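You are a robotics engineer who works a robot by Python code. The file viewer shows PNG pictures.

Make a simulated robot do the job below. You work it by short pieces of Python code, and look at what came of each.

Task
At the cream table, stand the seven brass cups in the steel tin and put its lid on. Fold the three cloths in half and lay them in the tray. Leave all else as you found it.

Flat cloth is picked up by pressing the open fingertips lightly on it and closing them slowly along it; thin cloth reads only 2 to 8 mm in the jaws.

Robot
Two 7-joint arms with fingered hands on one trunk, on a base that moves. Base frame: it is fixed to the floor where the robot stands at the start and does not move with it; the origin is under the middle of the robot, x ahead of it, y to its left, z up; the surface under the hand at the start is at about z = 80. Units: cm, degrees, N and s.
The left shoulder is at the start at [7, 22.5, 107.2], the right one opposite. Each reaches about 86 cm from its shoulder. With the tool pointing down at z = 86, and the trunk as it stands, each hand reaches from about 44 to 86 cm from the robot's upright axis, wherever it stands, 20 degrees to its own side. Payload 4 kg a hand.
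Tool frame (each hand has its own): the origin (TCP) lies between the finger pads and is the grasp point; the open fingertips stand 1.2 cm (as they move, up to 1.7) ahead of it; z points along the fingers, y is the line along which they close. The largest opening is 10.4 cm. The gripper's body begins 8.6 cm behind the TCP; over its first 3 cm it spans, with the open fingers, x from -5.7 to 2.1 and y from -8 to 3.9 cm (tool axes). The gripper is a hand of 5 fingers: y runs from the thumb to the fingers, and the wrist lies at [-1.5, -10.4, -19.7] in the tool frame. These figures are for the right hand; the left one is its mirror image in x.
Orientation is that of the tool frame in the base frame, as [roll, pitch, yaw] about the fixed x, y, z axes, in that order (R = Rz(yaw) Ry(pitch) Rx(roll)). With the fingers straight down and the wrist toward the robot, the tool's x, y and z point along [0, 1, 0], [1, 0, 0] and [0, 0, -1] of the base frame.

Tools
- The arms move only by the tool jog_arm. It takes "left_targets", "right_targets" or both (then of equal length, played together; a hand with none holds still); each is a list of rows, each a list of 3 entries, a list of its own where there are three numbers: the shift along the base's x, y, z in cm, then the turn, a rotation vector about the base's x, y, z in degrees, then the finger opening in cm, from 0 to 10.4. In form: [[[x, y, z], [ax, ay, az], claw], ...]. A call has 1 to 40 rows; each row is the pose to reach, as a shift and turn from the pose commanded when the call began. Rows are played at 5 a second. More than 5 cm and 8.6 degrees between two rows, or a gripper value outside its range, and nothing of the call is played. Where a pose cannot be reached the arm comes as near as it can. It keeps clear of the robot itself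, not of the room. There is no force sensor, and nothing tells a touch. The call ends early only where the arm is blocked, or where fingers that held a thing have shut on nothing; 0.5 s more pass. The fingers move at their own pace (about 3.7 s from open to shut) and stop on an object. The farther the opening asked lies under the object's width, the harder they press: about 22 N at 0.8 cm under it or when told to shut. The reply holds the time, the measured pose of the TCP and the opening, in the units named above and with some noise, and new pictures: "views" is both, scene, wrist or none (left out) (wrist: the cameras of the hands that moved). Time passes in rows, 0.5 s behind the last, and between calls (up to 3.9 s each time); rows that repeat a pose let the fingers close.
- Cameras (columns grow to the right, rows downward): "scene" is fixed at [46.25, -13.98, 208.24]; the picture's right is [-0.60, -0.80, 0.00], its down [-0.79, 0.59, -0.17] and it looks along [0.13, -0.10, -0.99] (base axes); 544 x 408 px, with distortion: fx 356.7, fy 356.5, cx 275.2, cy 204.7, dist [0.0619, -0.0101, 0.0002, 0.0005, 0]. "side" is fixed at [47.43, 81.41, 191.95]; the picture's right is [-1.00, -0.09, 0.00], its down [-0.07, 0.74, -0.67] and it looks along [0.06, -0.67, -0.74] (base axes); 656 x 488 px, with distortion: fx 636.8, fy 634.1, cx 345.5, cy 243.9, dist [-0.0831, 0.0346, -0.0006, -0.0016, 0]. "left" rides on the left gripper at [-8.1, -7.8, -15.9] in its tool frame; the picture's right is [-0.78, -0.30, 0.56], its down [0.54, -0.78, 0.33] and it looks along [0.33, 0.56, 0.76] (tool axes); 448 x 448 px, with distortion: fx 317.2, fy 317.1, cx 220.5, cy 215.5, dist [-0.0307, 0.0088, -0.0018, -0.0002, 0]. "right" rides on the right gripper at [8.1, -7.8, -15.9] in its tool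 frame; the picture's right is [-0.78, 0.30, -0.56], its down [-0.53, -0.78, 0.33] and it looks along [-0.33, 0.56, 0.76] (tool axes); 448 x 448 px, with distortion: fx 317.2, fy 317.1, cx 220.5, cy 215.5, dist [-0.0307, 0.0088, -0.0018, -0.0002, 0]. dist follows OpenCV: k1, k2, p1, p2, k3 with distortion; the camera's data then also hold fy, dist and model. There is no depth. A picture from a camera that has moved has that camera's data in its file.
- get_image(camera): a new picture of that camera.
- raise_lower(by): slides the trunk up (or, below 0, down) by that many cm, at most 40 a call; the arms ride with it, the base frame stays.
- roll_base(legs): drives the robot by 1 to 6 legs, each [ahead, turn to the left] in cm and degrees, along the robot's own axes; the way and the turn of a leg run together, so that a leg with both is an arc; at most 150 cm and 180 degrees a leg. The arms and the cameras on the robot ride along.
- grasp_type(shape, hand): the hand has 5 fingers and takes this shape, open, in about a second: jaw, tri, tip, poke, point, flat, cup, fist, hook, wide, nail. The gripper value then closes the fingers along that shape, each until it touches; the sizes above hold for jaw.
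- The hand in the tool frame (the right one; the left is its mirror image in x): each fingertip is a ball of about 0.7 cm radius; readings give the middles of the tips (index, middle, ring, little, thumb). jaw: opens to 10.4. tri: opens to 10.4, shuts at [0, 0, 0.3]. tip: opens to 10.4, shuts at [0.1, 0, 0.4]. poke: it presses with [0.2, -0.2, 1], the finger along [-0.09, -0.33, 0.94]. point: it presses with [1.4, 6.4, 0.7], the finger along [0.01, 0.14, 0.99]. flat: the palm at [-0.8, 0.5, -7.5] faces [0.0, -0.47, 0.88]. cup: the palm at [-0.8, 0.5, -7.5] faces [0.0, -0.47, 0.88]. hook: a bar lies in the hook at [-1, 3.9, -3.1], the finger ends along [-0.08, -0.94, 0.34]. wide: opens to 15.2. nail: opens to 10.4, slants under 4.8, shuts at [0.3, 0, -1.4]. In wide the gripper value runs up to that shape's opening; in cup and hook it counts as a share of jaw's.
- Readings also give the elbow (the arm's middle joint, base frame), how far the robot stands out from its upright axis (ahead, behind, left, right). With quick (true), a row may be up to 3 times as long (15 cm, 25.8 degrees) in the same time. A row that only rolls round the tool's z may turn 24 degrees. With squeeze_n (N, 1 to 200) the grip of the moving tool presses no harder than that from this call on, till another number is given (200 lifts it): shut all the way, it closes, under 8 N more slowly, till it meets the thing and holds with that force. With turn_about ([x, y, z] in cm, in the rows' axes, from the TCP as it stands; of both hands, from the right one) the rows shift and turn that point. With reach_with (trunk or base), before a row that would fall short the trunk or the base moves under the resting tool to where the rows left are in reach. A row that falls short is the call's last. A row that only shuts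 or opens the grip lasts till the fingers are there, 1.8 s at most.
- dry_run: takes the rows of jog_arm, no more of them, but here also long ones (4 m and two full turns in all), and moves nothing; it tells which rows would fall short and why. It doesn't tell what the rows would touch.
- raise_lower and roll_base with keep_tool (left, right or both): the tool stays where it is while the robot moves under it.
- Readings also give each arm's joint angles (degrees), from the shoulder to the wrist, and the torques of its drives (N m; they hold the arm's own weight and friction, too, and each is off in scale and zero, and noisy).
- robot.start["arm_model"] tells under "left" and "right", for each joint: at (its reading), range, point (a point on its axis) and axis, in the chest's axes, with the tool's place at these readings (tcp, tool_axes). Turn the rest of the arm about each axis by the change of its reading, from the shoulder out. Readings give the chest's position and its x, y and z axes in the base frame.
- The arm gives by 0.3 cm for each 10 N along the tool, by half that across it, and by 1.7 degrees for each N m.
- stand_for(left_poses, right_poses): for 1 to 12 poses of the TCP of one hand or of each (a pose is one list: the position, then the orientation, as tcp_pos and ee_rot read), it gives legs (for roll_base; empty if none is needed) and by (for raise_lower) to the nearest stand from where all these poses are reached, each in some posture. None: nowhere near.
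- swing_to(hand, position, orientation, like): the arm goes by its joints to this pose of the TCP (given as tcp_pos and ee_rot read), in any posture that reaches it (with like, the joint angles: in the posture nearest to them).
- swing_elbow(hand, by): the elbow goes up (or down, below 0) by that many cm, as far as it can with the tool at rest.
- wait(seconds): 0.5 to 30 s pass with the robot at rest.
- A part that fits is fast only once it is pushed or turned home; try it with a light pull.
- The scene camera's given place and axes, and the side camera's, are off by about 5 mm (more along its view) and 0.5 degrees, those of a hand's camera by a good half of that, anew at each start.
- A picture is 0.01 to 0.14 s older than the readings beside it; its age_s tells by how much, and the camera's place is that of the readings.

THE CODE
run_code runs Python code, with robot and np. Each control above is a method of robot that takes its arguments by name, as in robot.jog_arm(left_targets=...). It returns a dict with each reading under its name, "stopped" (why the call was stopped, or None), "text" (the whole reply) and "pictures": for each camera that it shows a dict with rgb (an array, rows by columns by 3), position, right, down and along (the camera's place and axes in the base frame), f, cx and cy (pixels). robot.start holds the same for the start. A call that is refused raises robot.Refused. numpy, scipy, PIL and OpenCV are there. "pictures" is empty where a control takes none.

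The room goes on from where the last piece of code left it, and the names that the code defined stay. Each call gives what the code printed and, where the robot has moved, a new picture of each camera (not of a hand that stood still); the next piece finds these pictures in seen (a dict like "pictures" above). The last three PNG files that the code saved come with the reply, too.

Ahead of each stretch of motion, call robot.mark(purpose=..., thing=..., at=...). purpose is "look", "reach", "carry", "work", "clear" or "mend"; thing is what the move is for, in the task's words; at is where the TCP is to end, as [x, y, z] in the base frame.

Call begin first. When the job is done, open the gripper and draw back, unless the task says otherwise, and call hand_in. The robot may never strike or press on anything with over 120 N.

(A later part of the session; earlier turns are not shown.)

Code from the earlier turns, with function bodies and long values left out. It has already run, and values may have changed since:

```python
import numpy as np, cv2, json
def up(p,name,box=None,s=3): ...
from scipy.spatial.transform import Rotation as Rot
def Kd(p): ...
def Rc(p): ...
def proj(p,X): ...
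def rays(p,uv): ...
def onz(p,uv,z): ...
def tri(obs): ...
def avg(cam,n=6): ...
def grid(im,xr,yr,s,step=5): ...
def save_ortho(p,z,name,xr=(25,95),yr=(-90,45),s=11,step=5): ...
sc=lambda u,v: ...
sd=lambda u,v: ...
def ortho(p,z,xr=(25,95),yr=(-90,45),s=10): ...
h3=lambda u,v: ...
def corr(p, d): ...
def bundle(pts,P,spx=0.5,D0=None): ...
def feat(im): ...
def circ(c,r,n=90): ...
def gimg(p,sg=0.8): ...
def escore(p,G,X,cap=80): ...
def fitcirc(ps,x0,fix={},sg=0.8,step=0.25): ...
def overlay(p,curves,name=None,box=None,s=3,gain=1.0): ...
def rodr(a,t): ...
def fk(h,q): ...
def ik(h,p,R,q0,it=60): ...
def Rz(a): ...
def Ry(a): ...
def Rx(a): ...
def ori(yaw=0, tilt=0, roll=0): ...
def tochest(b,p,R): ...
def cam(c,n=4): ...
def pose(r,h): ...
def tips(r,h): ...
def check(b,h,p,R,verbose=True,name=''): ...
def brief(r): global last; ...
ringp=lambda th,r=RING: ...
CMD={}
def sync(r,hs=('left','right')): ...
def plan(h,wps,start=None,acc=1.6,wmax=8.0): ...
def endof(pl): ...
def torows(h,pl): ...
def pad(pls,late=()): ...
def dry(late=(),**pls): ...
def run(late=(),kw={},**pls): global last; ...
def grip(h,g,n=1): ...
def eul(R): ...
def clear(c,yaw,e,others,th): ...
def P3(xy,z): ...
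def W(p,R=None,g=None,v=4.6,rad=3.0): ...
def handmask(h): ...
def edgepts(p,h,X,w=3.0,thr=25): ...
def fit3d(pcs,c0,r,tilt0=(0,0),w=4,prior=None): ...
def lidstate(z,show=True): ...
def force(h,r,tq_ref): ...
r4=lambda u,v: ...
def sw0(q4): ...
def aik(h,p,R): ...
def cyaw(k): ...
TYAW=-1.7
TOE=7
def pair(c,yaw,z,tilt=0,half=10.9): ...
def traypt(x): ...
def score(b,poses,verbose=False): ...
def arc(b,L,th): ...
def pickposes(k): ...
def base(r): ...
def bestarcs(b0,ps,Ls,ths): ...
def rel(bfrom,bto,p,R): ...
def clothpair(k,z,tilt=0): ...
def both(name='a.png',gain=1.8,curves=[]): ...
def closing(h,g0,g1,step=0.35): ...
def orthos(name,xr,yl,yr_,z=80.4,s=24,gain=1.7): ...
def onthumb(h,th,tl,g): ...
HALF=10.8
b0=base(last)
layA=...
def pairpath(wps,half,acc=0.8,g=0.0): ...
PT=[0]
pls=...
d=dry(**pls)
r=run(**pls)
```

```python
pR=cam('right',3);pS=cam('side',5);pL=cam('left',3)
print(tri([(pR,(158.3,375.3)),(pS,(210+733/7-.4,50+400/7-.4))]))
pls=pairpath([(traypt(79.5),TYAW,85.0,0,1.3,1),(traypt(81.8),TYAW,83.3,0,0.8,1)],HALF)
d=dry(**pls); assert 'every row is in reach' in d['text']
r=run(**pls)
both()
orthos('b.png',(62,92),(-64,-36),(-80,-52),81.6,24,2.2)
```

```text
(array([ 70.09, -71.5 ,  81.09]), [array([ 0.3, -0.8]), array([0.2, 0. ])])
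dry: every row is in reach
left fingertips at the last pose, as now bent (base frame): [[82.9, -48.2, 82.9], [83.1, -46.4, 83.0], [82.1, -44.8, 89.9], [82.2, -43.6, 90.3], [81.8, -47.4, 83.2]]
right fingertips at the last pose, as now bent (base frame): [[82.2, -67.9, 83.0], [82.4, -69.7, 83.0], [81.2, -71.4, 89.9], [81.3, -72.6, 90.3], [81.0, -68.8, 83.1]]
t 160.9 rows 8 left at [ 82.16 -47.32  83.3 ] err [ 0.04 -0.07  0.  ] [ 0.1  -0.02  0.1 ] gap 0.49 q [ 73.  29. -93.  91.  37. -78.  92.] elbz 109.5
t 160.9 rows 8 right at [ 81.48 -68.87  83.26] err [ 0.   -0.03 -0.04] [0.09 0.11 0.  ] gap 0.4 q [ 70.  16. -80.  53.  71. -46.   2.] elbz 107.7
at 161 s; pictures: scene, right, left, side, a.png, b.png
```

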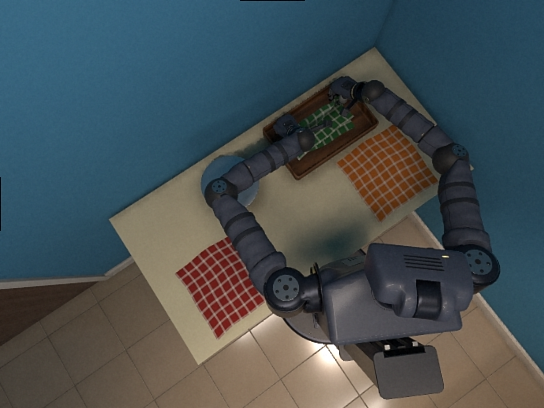

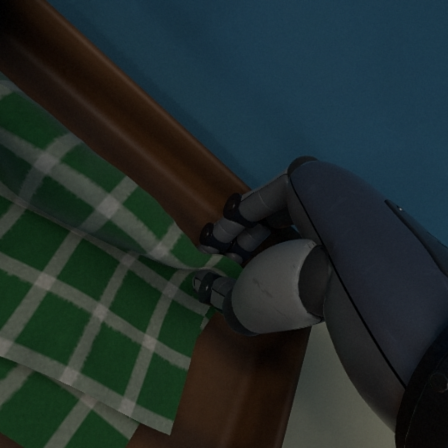

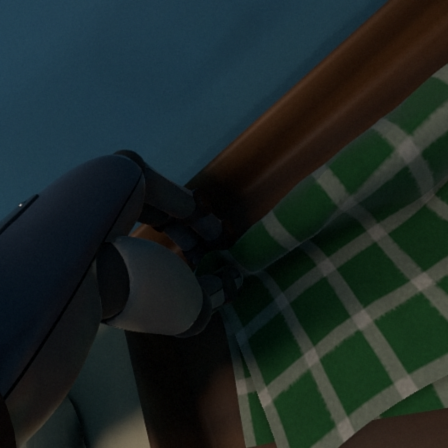

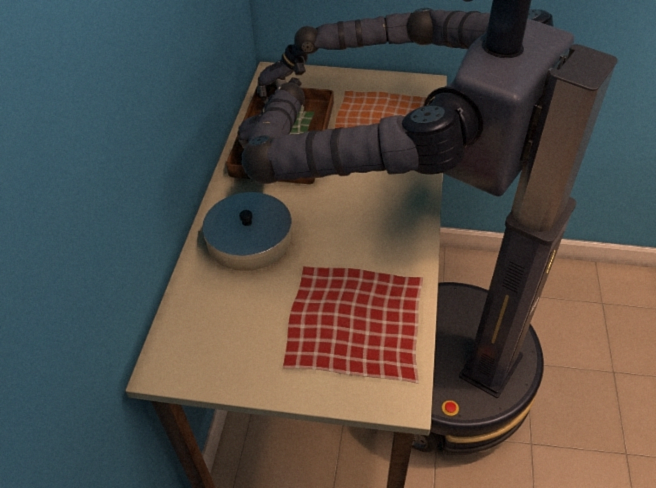

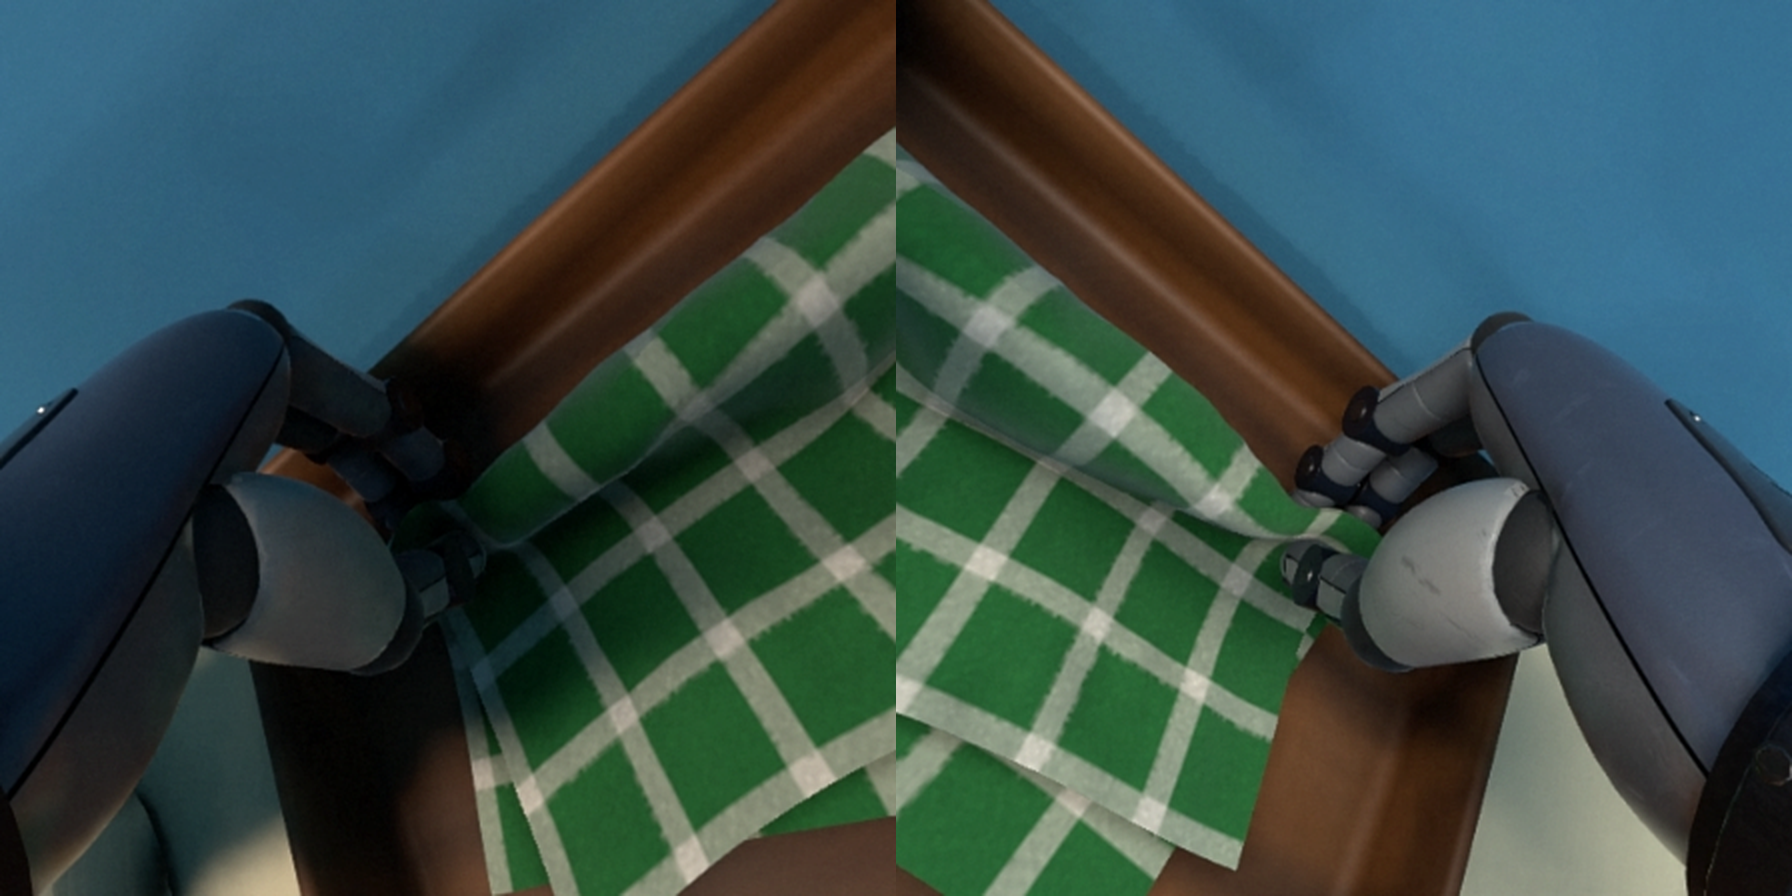

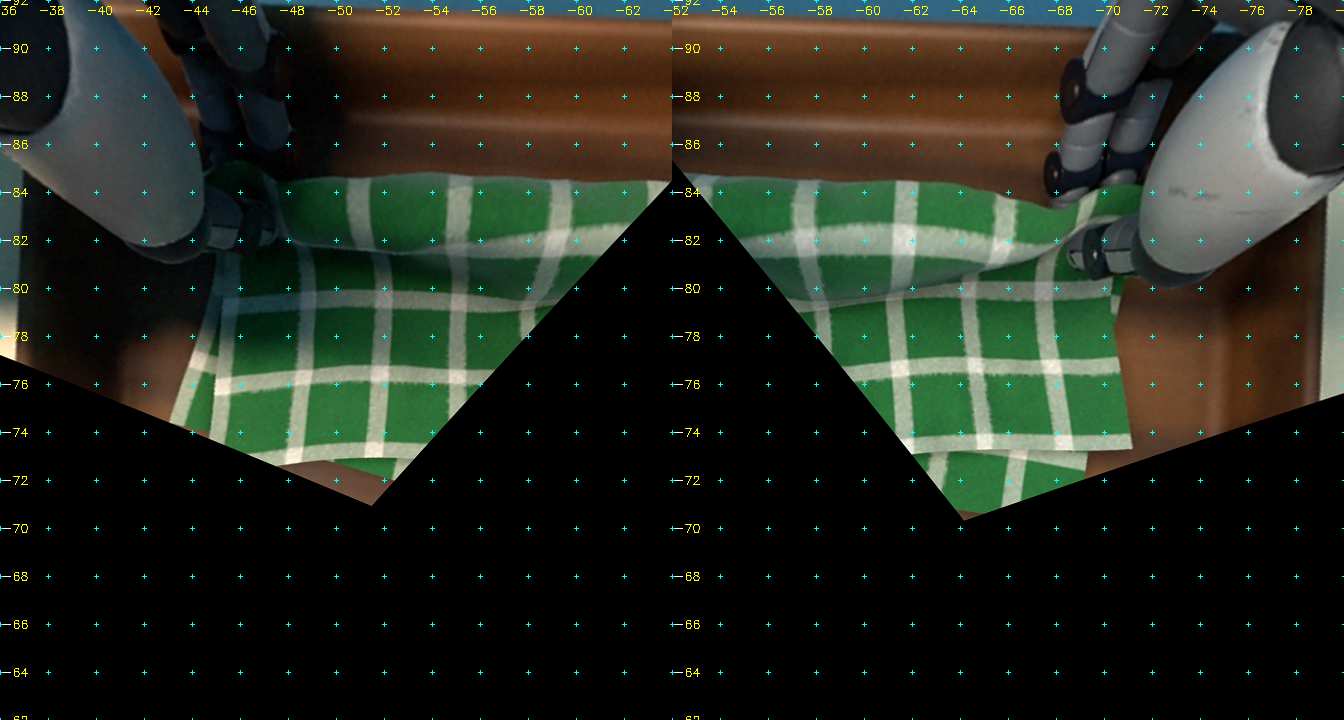

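```python
robot.mark(purpose='work',thing='green cloth',at=[80.0,-69.0,82.2])
pL0=CMD['left']['p'].copy();pR0=CMD['right']['p'].copy();RL=CMD['left']['R'];RR=CMD['right']['R']
u=RR[:,1]
pr=[(P3(pR0,z),RR,0.0) for z in (82.8,82.35,82.15)]+[(P3(pR0-u*(g-0.4)/2,82.15),RR,float(g)) for g in np.linspace(0.8,3.6,9)]
pl=[(P3(pL0,z),RL,0.0) for z in (82.9,82.6,82.5)]
try: r=run(left=pl,right=pr)
except RuntimeError: r=last
print(tips(r,'right')[[0,1,4]])
both()
orthos('b.png',(62,92),(-64,-36),(-80,-52),81.1,24,2.2)
```

```text
t 163.6 rows 12 left at [ 82.16 -47.31  82.47] err [ 0.04 -0.06 -0.03] [ 0.1  -0.02  0.1 ] gap 0.49 q [ 72.  29. -94.  90.  36. -77.  92.] elbz 109.09
t 163.6 rows 12 right at [ 79.9  -69.09  82.07] err [ 0.02 -0.1  -0.08] [-0.01  0.1  -0.  ] gap 3.45 q [ 69.  19. -80.  58.  69. -45.   4.] elbz 106.9
[[ 82.22 -67.97  81.65]
 [ 82.48 -69.77  81.71]
 [ 77.34 -69.35  81.76]]
at 164 s; pictures: scene, right, left, side, a.png, b.png
```

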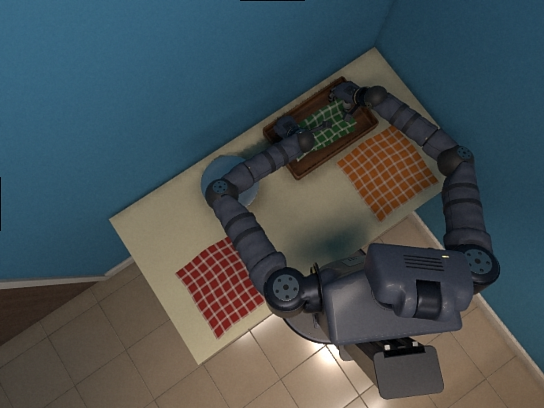

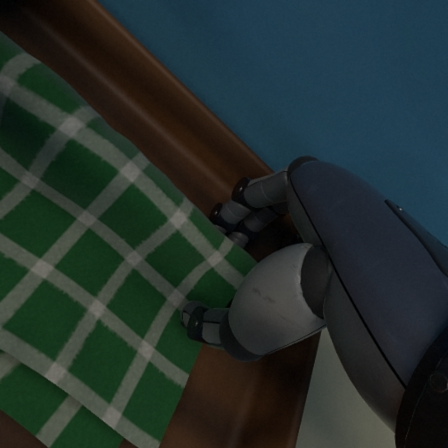

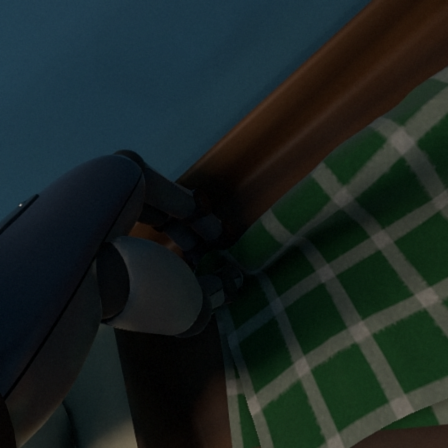

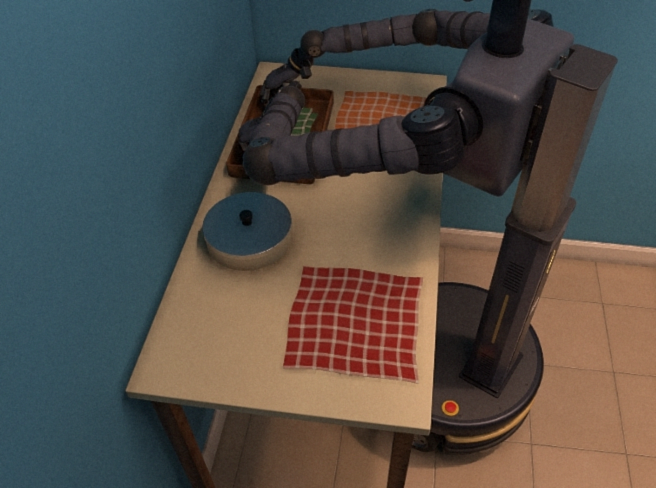

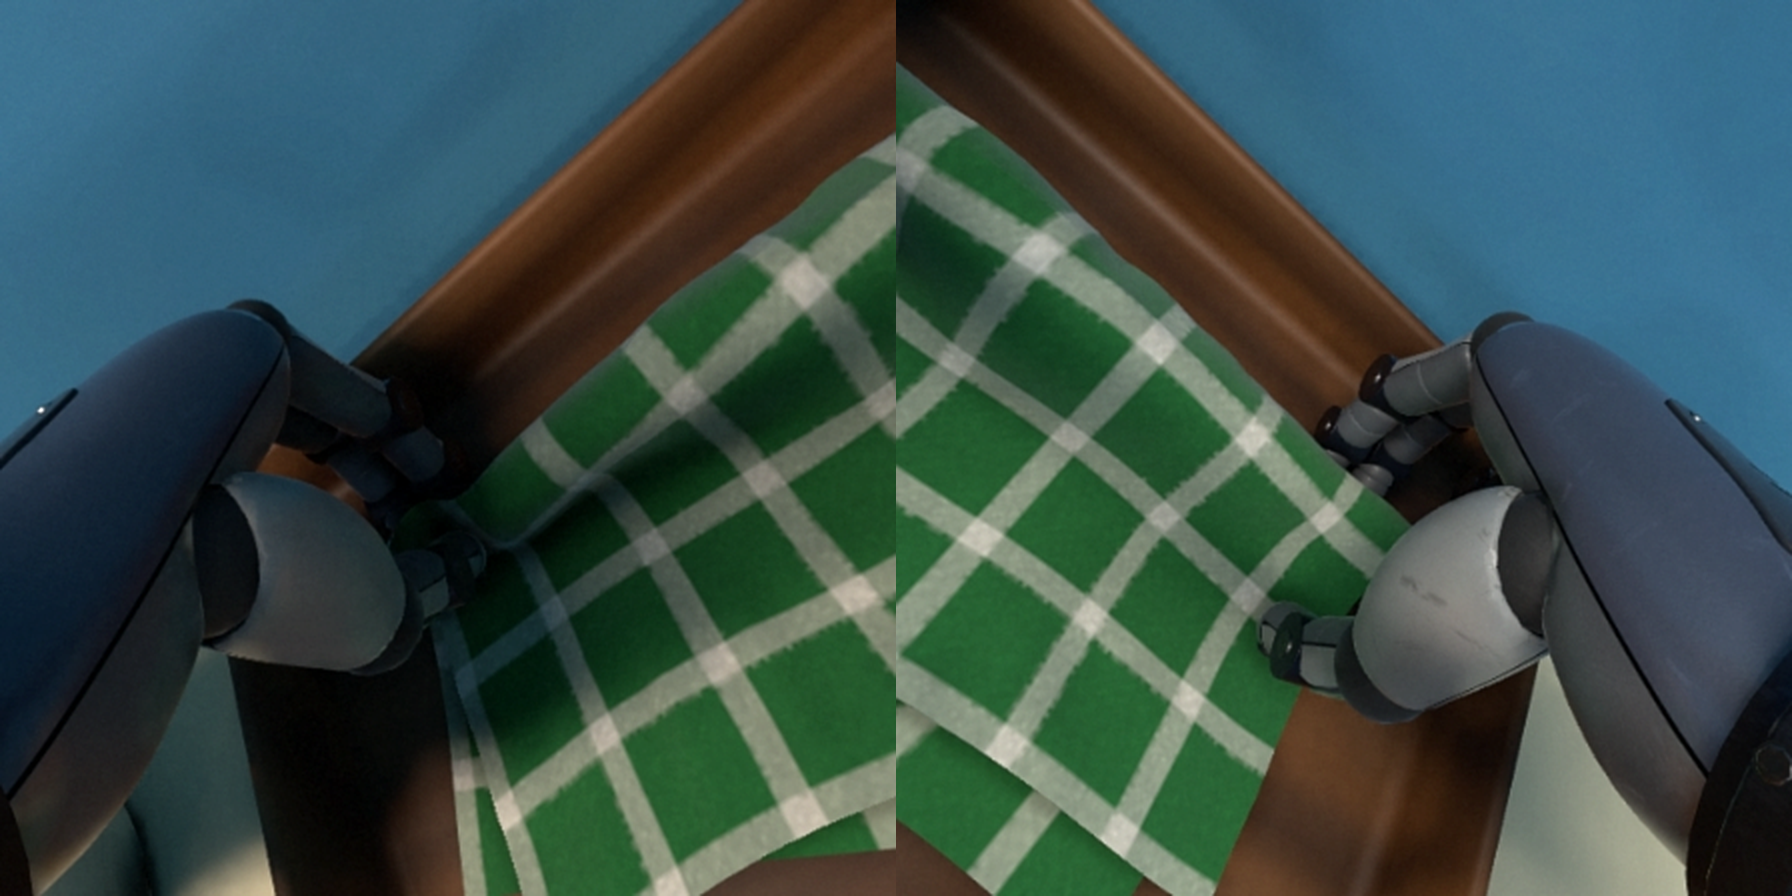

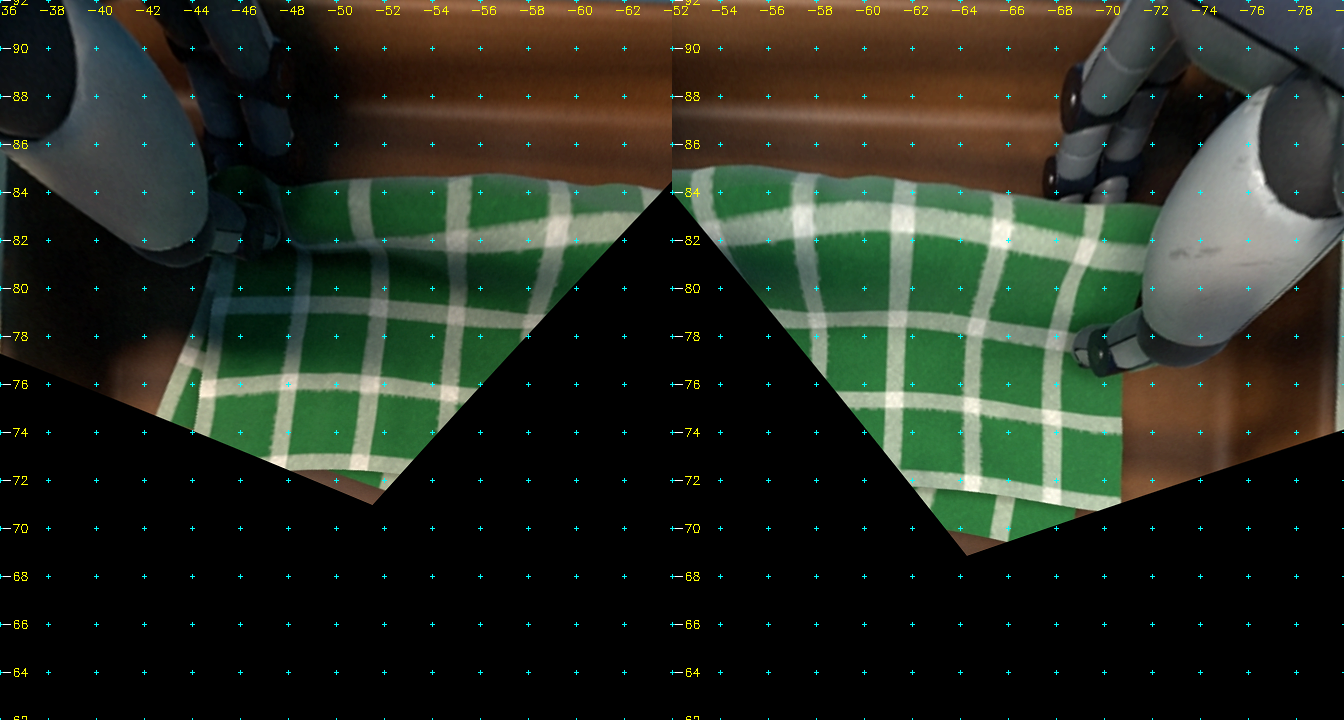

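```python
robot.mark(purpose='clear',thing='green cloth',at=[80.0,-69.0,92])
pL0=CMD['left']['p'].copy();pR0=CMD['right']['p'].copy()
uL=RL[:,1]
pr=[(P3(pR0,82.15+0.01*i),RR,float(g)) for i,g in enumerate(np.linspace(4.0,6.4,7))]
pl=[(P3(pL0+uL*0.1*(i+1),82.5+0.03*i),RL,float(g)) for i,g in enumerate(np.linspace(0.9,3.0,7))]
pr+=plan('right',[W(P3(pR0,92),v=2.2)],start=endof(pr),acc=0.8)
pl+=plan('left',[W(P3(pl[-1][0],92),v=2.2)],start=endof(pl),acc=0.8)
try: r=run(left=pl,right=pr)
except RuntimeError: r=last
both()
orthos('b.png',(62,92),(-66,-38),(-78,-50),81.1,24,2.2)
```

```text
t 166.8 rows 14 left at [ 82.87 -47.42  92.02] err [ 0.06 -0.06  0.02] [ 0.1  -0.02 -0.  ] gap 2.79 q [ 82.  31. -90.  95.  45. -84.  88.] elbz 113.9
t 166.8 rows 14 right at [ 79.94 -69.04  91.98] err [ 0.06 -0.05 -0.02] [-0.  0. -0.] gap 6.44 q [ 77.  23. -78.  66.  72. -54.   8.] elbz 111.7
at 167 s; pictures: scene, right, left, side, a.png, b.png
```

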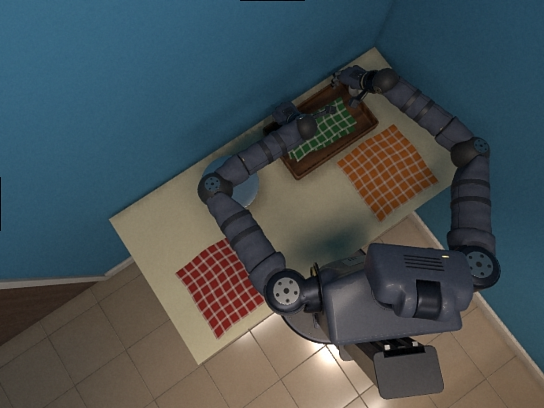

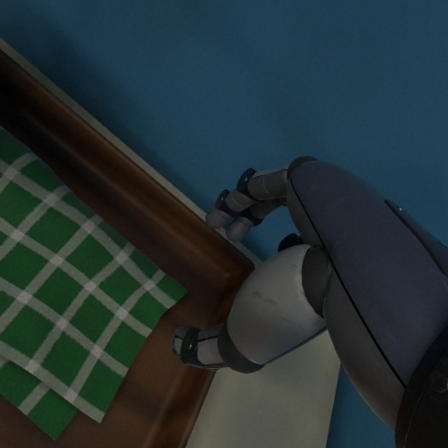

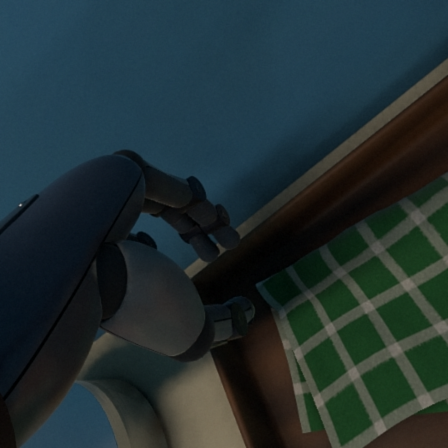

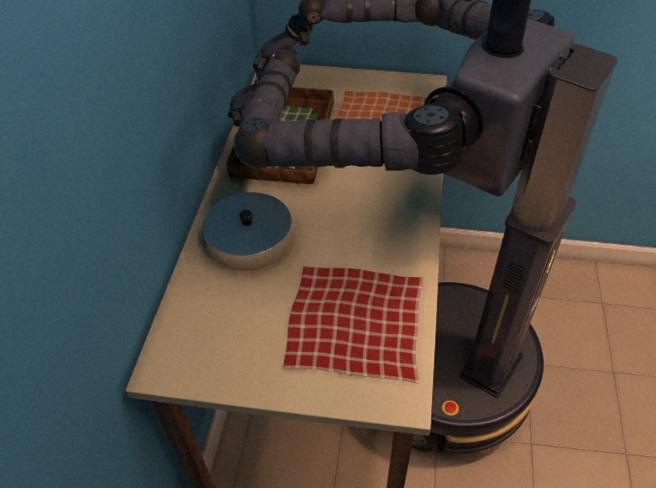

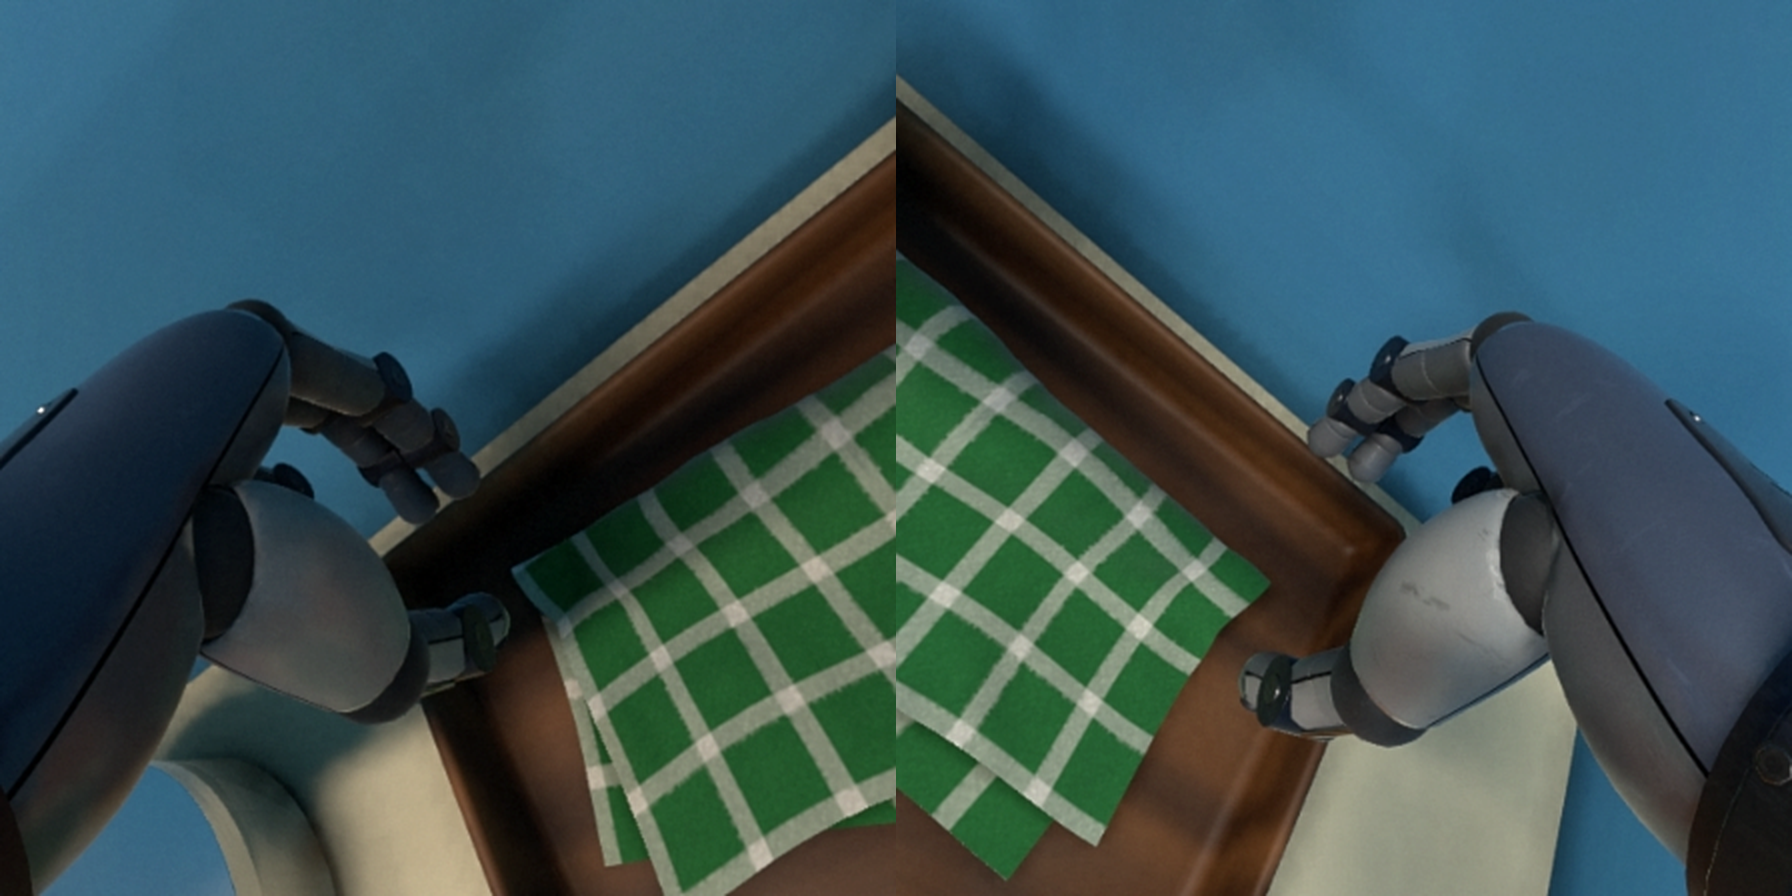

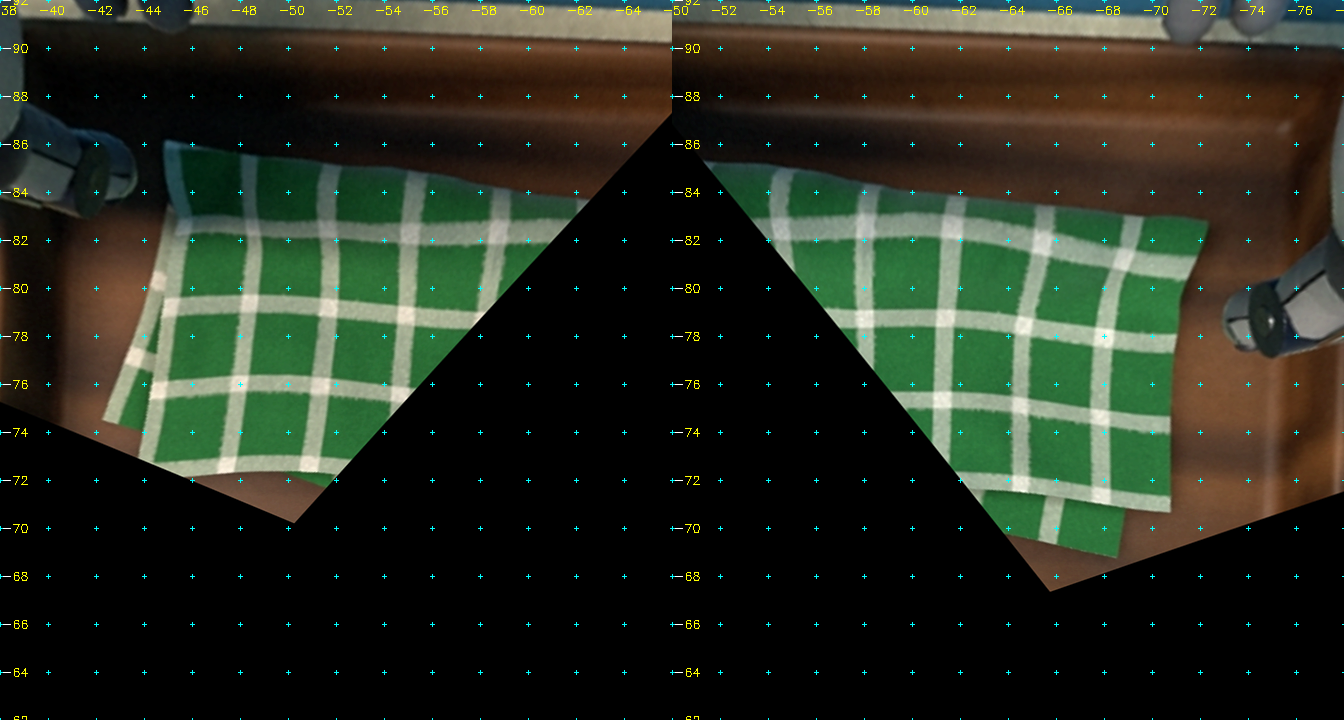

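```python
robot.mark(purpose='mend',thing='green cloth',at=[78.5,-44.5,82.4])
def thumbpose(h,th,tl,g,yaw=None):
    R=ori((TYAW+(-TOE if h=='left' else TOE)) if yaw is None else yaw,tl); return (np.array(th,float)-R@np.array([0,-(g/2+0.7),0.28]),R,float(g))
ctr=np.array([84,-57.5]); T0={'left':np.array([74.0,-46.2]),'right':np.array([73.0,-68.0])}
pls={}
for h in T0:
    p,R,g=thumbpose(h,P3(T0[h],81.55),12,2.8)
    pls[h]=plan(h,[W(p+[0,0,2.5],R,2.8,v=2.0,rad=1),W(p,v=0.8)],acc=0.8)
pls=pad(pls)
for h in T0:
    pls[h]+=[thumbpose(h,P3(ctr+Rz(-a)[:2,:2]@(T0[h]-ctr),81.55),12,2.8) for a in np.linspace(1,9,9)]
d=dry(**pls); assert 'every row is in reach' in d['text']
r=run(**pls)
for h in T0: print(tips(r,h)[[0,1,4]])
both()
orthos('b.png',(62,92),(-66,-38),(-78,-50),81.1,24,2.2)
save_ortho(cam('scene',6),81.1,'c.png',(62,92),(-80,-36),22,2)
```

```text
dry: every row is in reach
left fingertips at the last pose, as now bent (base frame): [[80.0, -46.3, 82.3], [80.2, -44.6, 82.3], [76.5, -42.4, 87.5], [76.4, -41.3, 88.1], [75.8, -44.7, 81.5]]
right fingertips at the last pose, as now bent (base frame): [[77.3, -64.8, 82.6], [77.5, -66.6, 82.6], [71.9, -68.7, 87.6], [71.8, -69.9, 88.1], [69.7, -66.4, 81.1]]
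t 170.7 rows 18 left at [ 77.74 -45.21  82.42] err [-0.12 -0.13  0.16] [0.16 0.38 0.1 ] gap 2.67 q [  71.   31. -101.  105.   21.  -87.  107.] elbz 108.5
t 170.7 rows 18 right at [ 73.52 -65.97  82.48] err [ 0.04 -0.    0.22] [-0.01  0.1  -0.  ] gap 2.96 q [ 60.  35. -79.  88.  44. -37.  29.] elbz 104.4
[[ 79.75 -46.38  82.45]
 [ 80.11 -44.62  82.5 ]
 [ 75.65 -44.91  81.64]]
[[ 75.53 -64.82  82.54]
 [ 75.63 -66.7   82.64]
 [ 71.33 -66.2   81.75]]
at 171 s; pictures: scene, right, left, side, a.png, b.png, c.png
```

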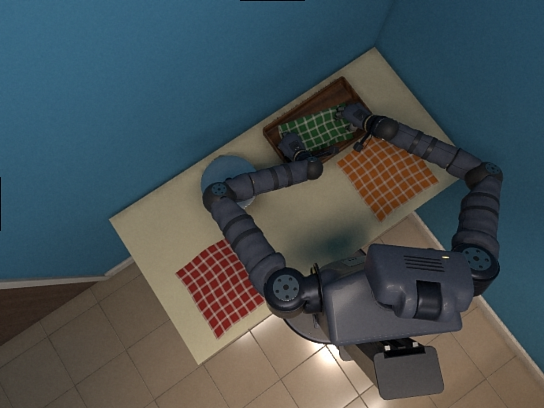

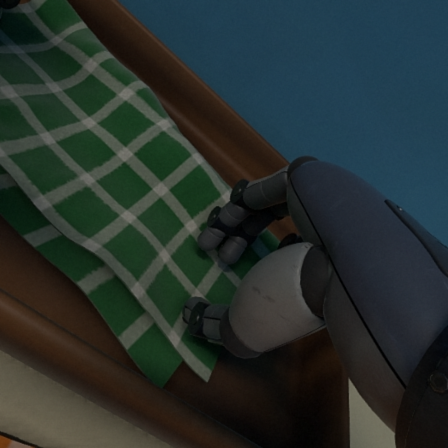

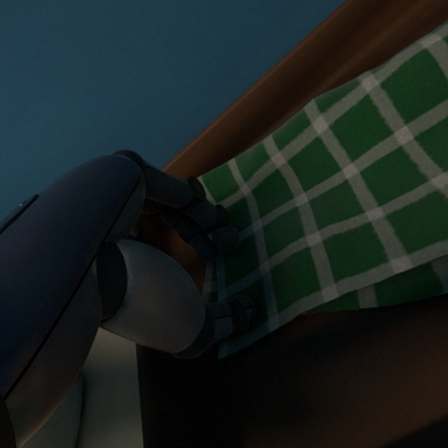

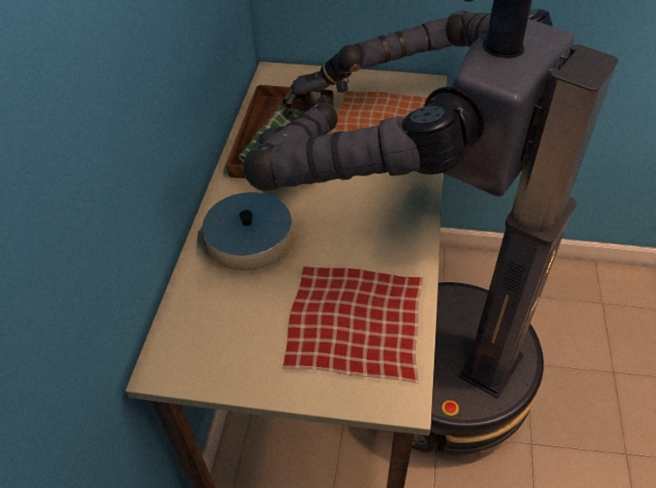

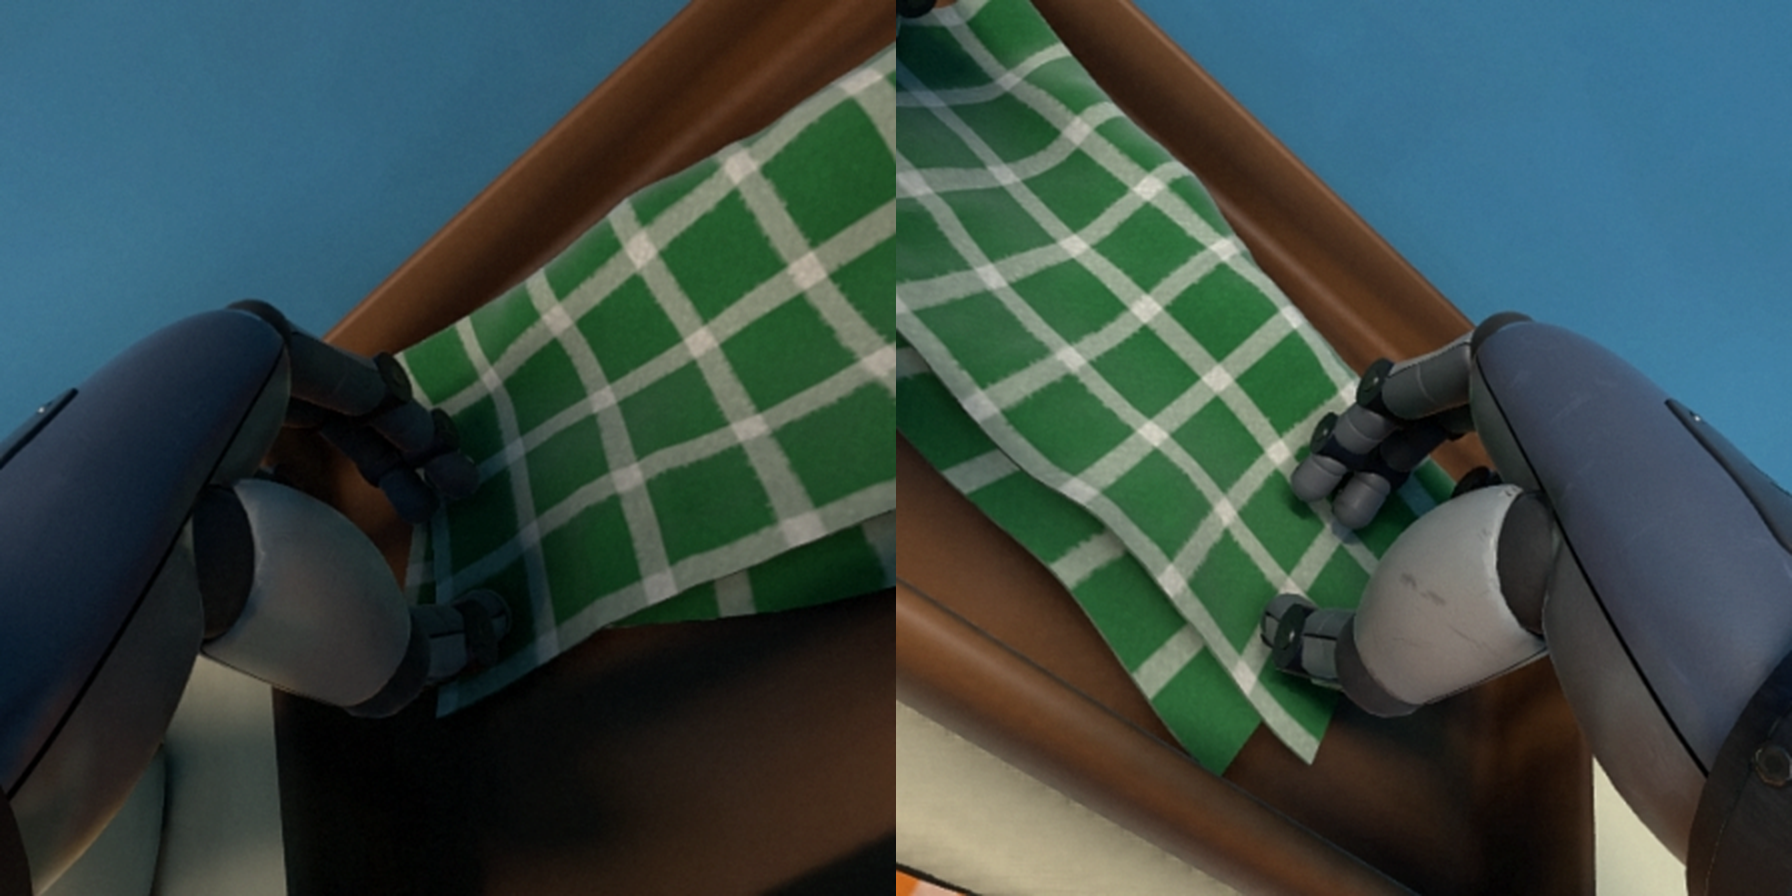

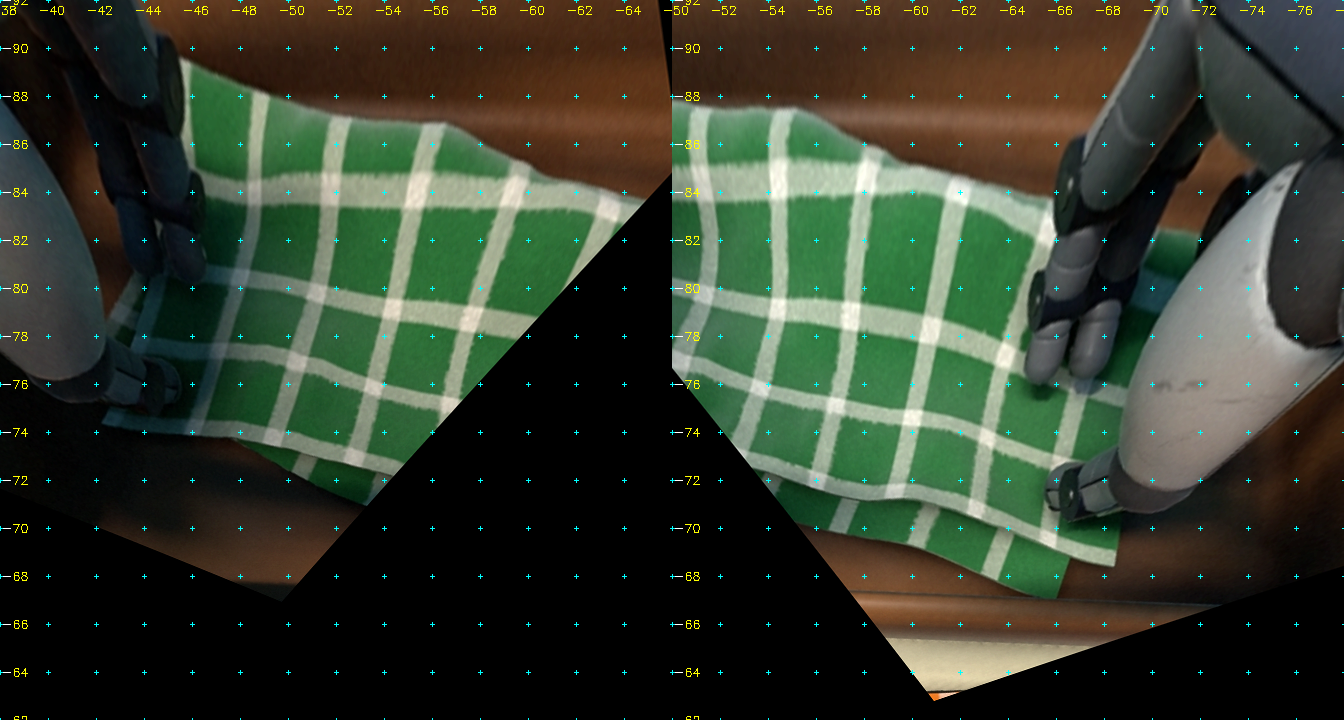

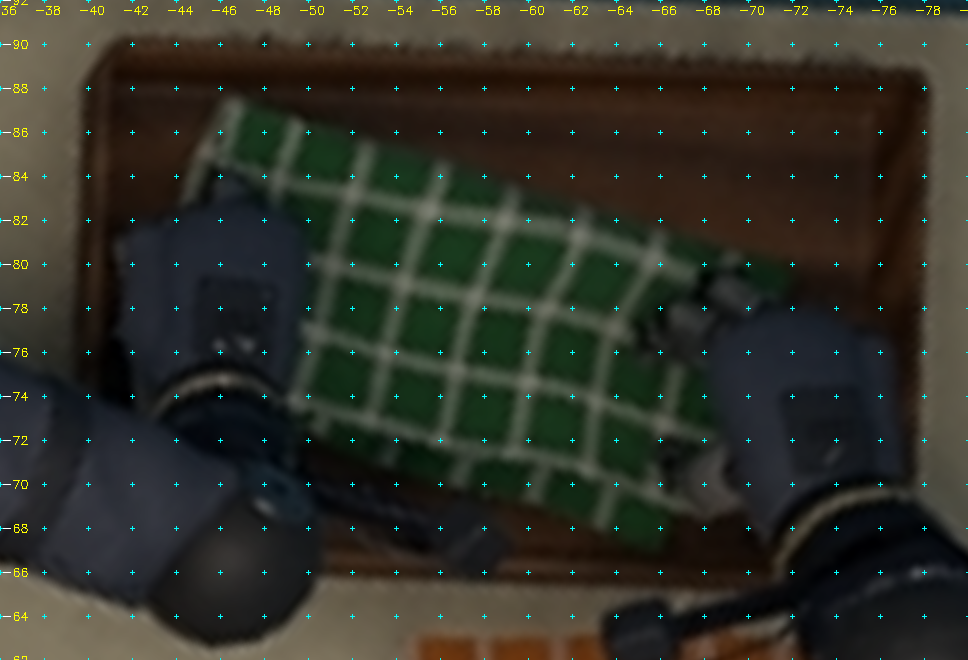

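```python
pls={}
for h in T0:
    pls[h]=[thumbpose(h,P3(ctr+Rz(-a)[:2,:2]@(T0[h]-ctr),81.58),12,2.8) for a in np.linspace(7.7,-2,8)]
    pls[h]+=plan(h,[W(pls[h][-1][0]+[0,0,8.5],v=2.5)],start=endof(pls[h]),acc=1.0)
r=run(**pls)
both()
orthos('b.png',(62,92),(-66,-38),(-78,-50),81.1,24,2.2)
b0=base(last);print(b0)
print('orange',bestarcs(b0,pickposes('orange'),[-6,-9,-12,-15,-18],range(-25,16,5)))
```

```text
t 173.7 rows 13 left at [ 75.59 -46.89  90.82] err [ 0.01 -0.03  0.03] [0.23 0.17 0.1 ] gap 2.79 q [ 78.  29. -95. 112.  29. -97. 104.] elbz 111.7
t 173.7 rows 13 right at [ 75.35 -68.3   90.75] err [-0.01 -0.11 -0.04] [ 0.08  0.21 -0.1 ] gap 3.02 q [ 69.  36. -77.  88.  57. -43.  22.] elbz 108.6
(22.65, -28.6, -29.35400819021859, 10.920000000000002)
orange [(-6, -5, 16), (-9, -10, 18), (-12, -10, 20), (-15, -10, 23), (-18, -10, 22)]
at 174 s; pictures: scene, right, left, side, a.png, b.png
```

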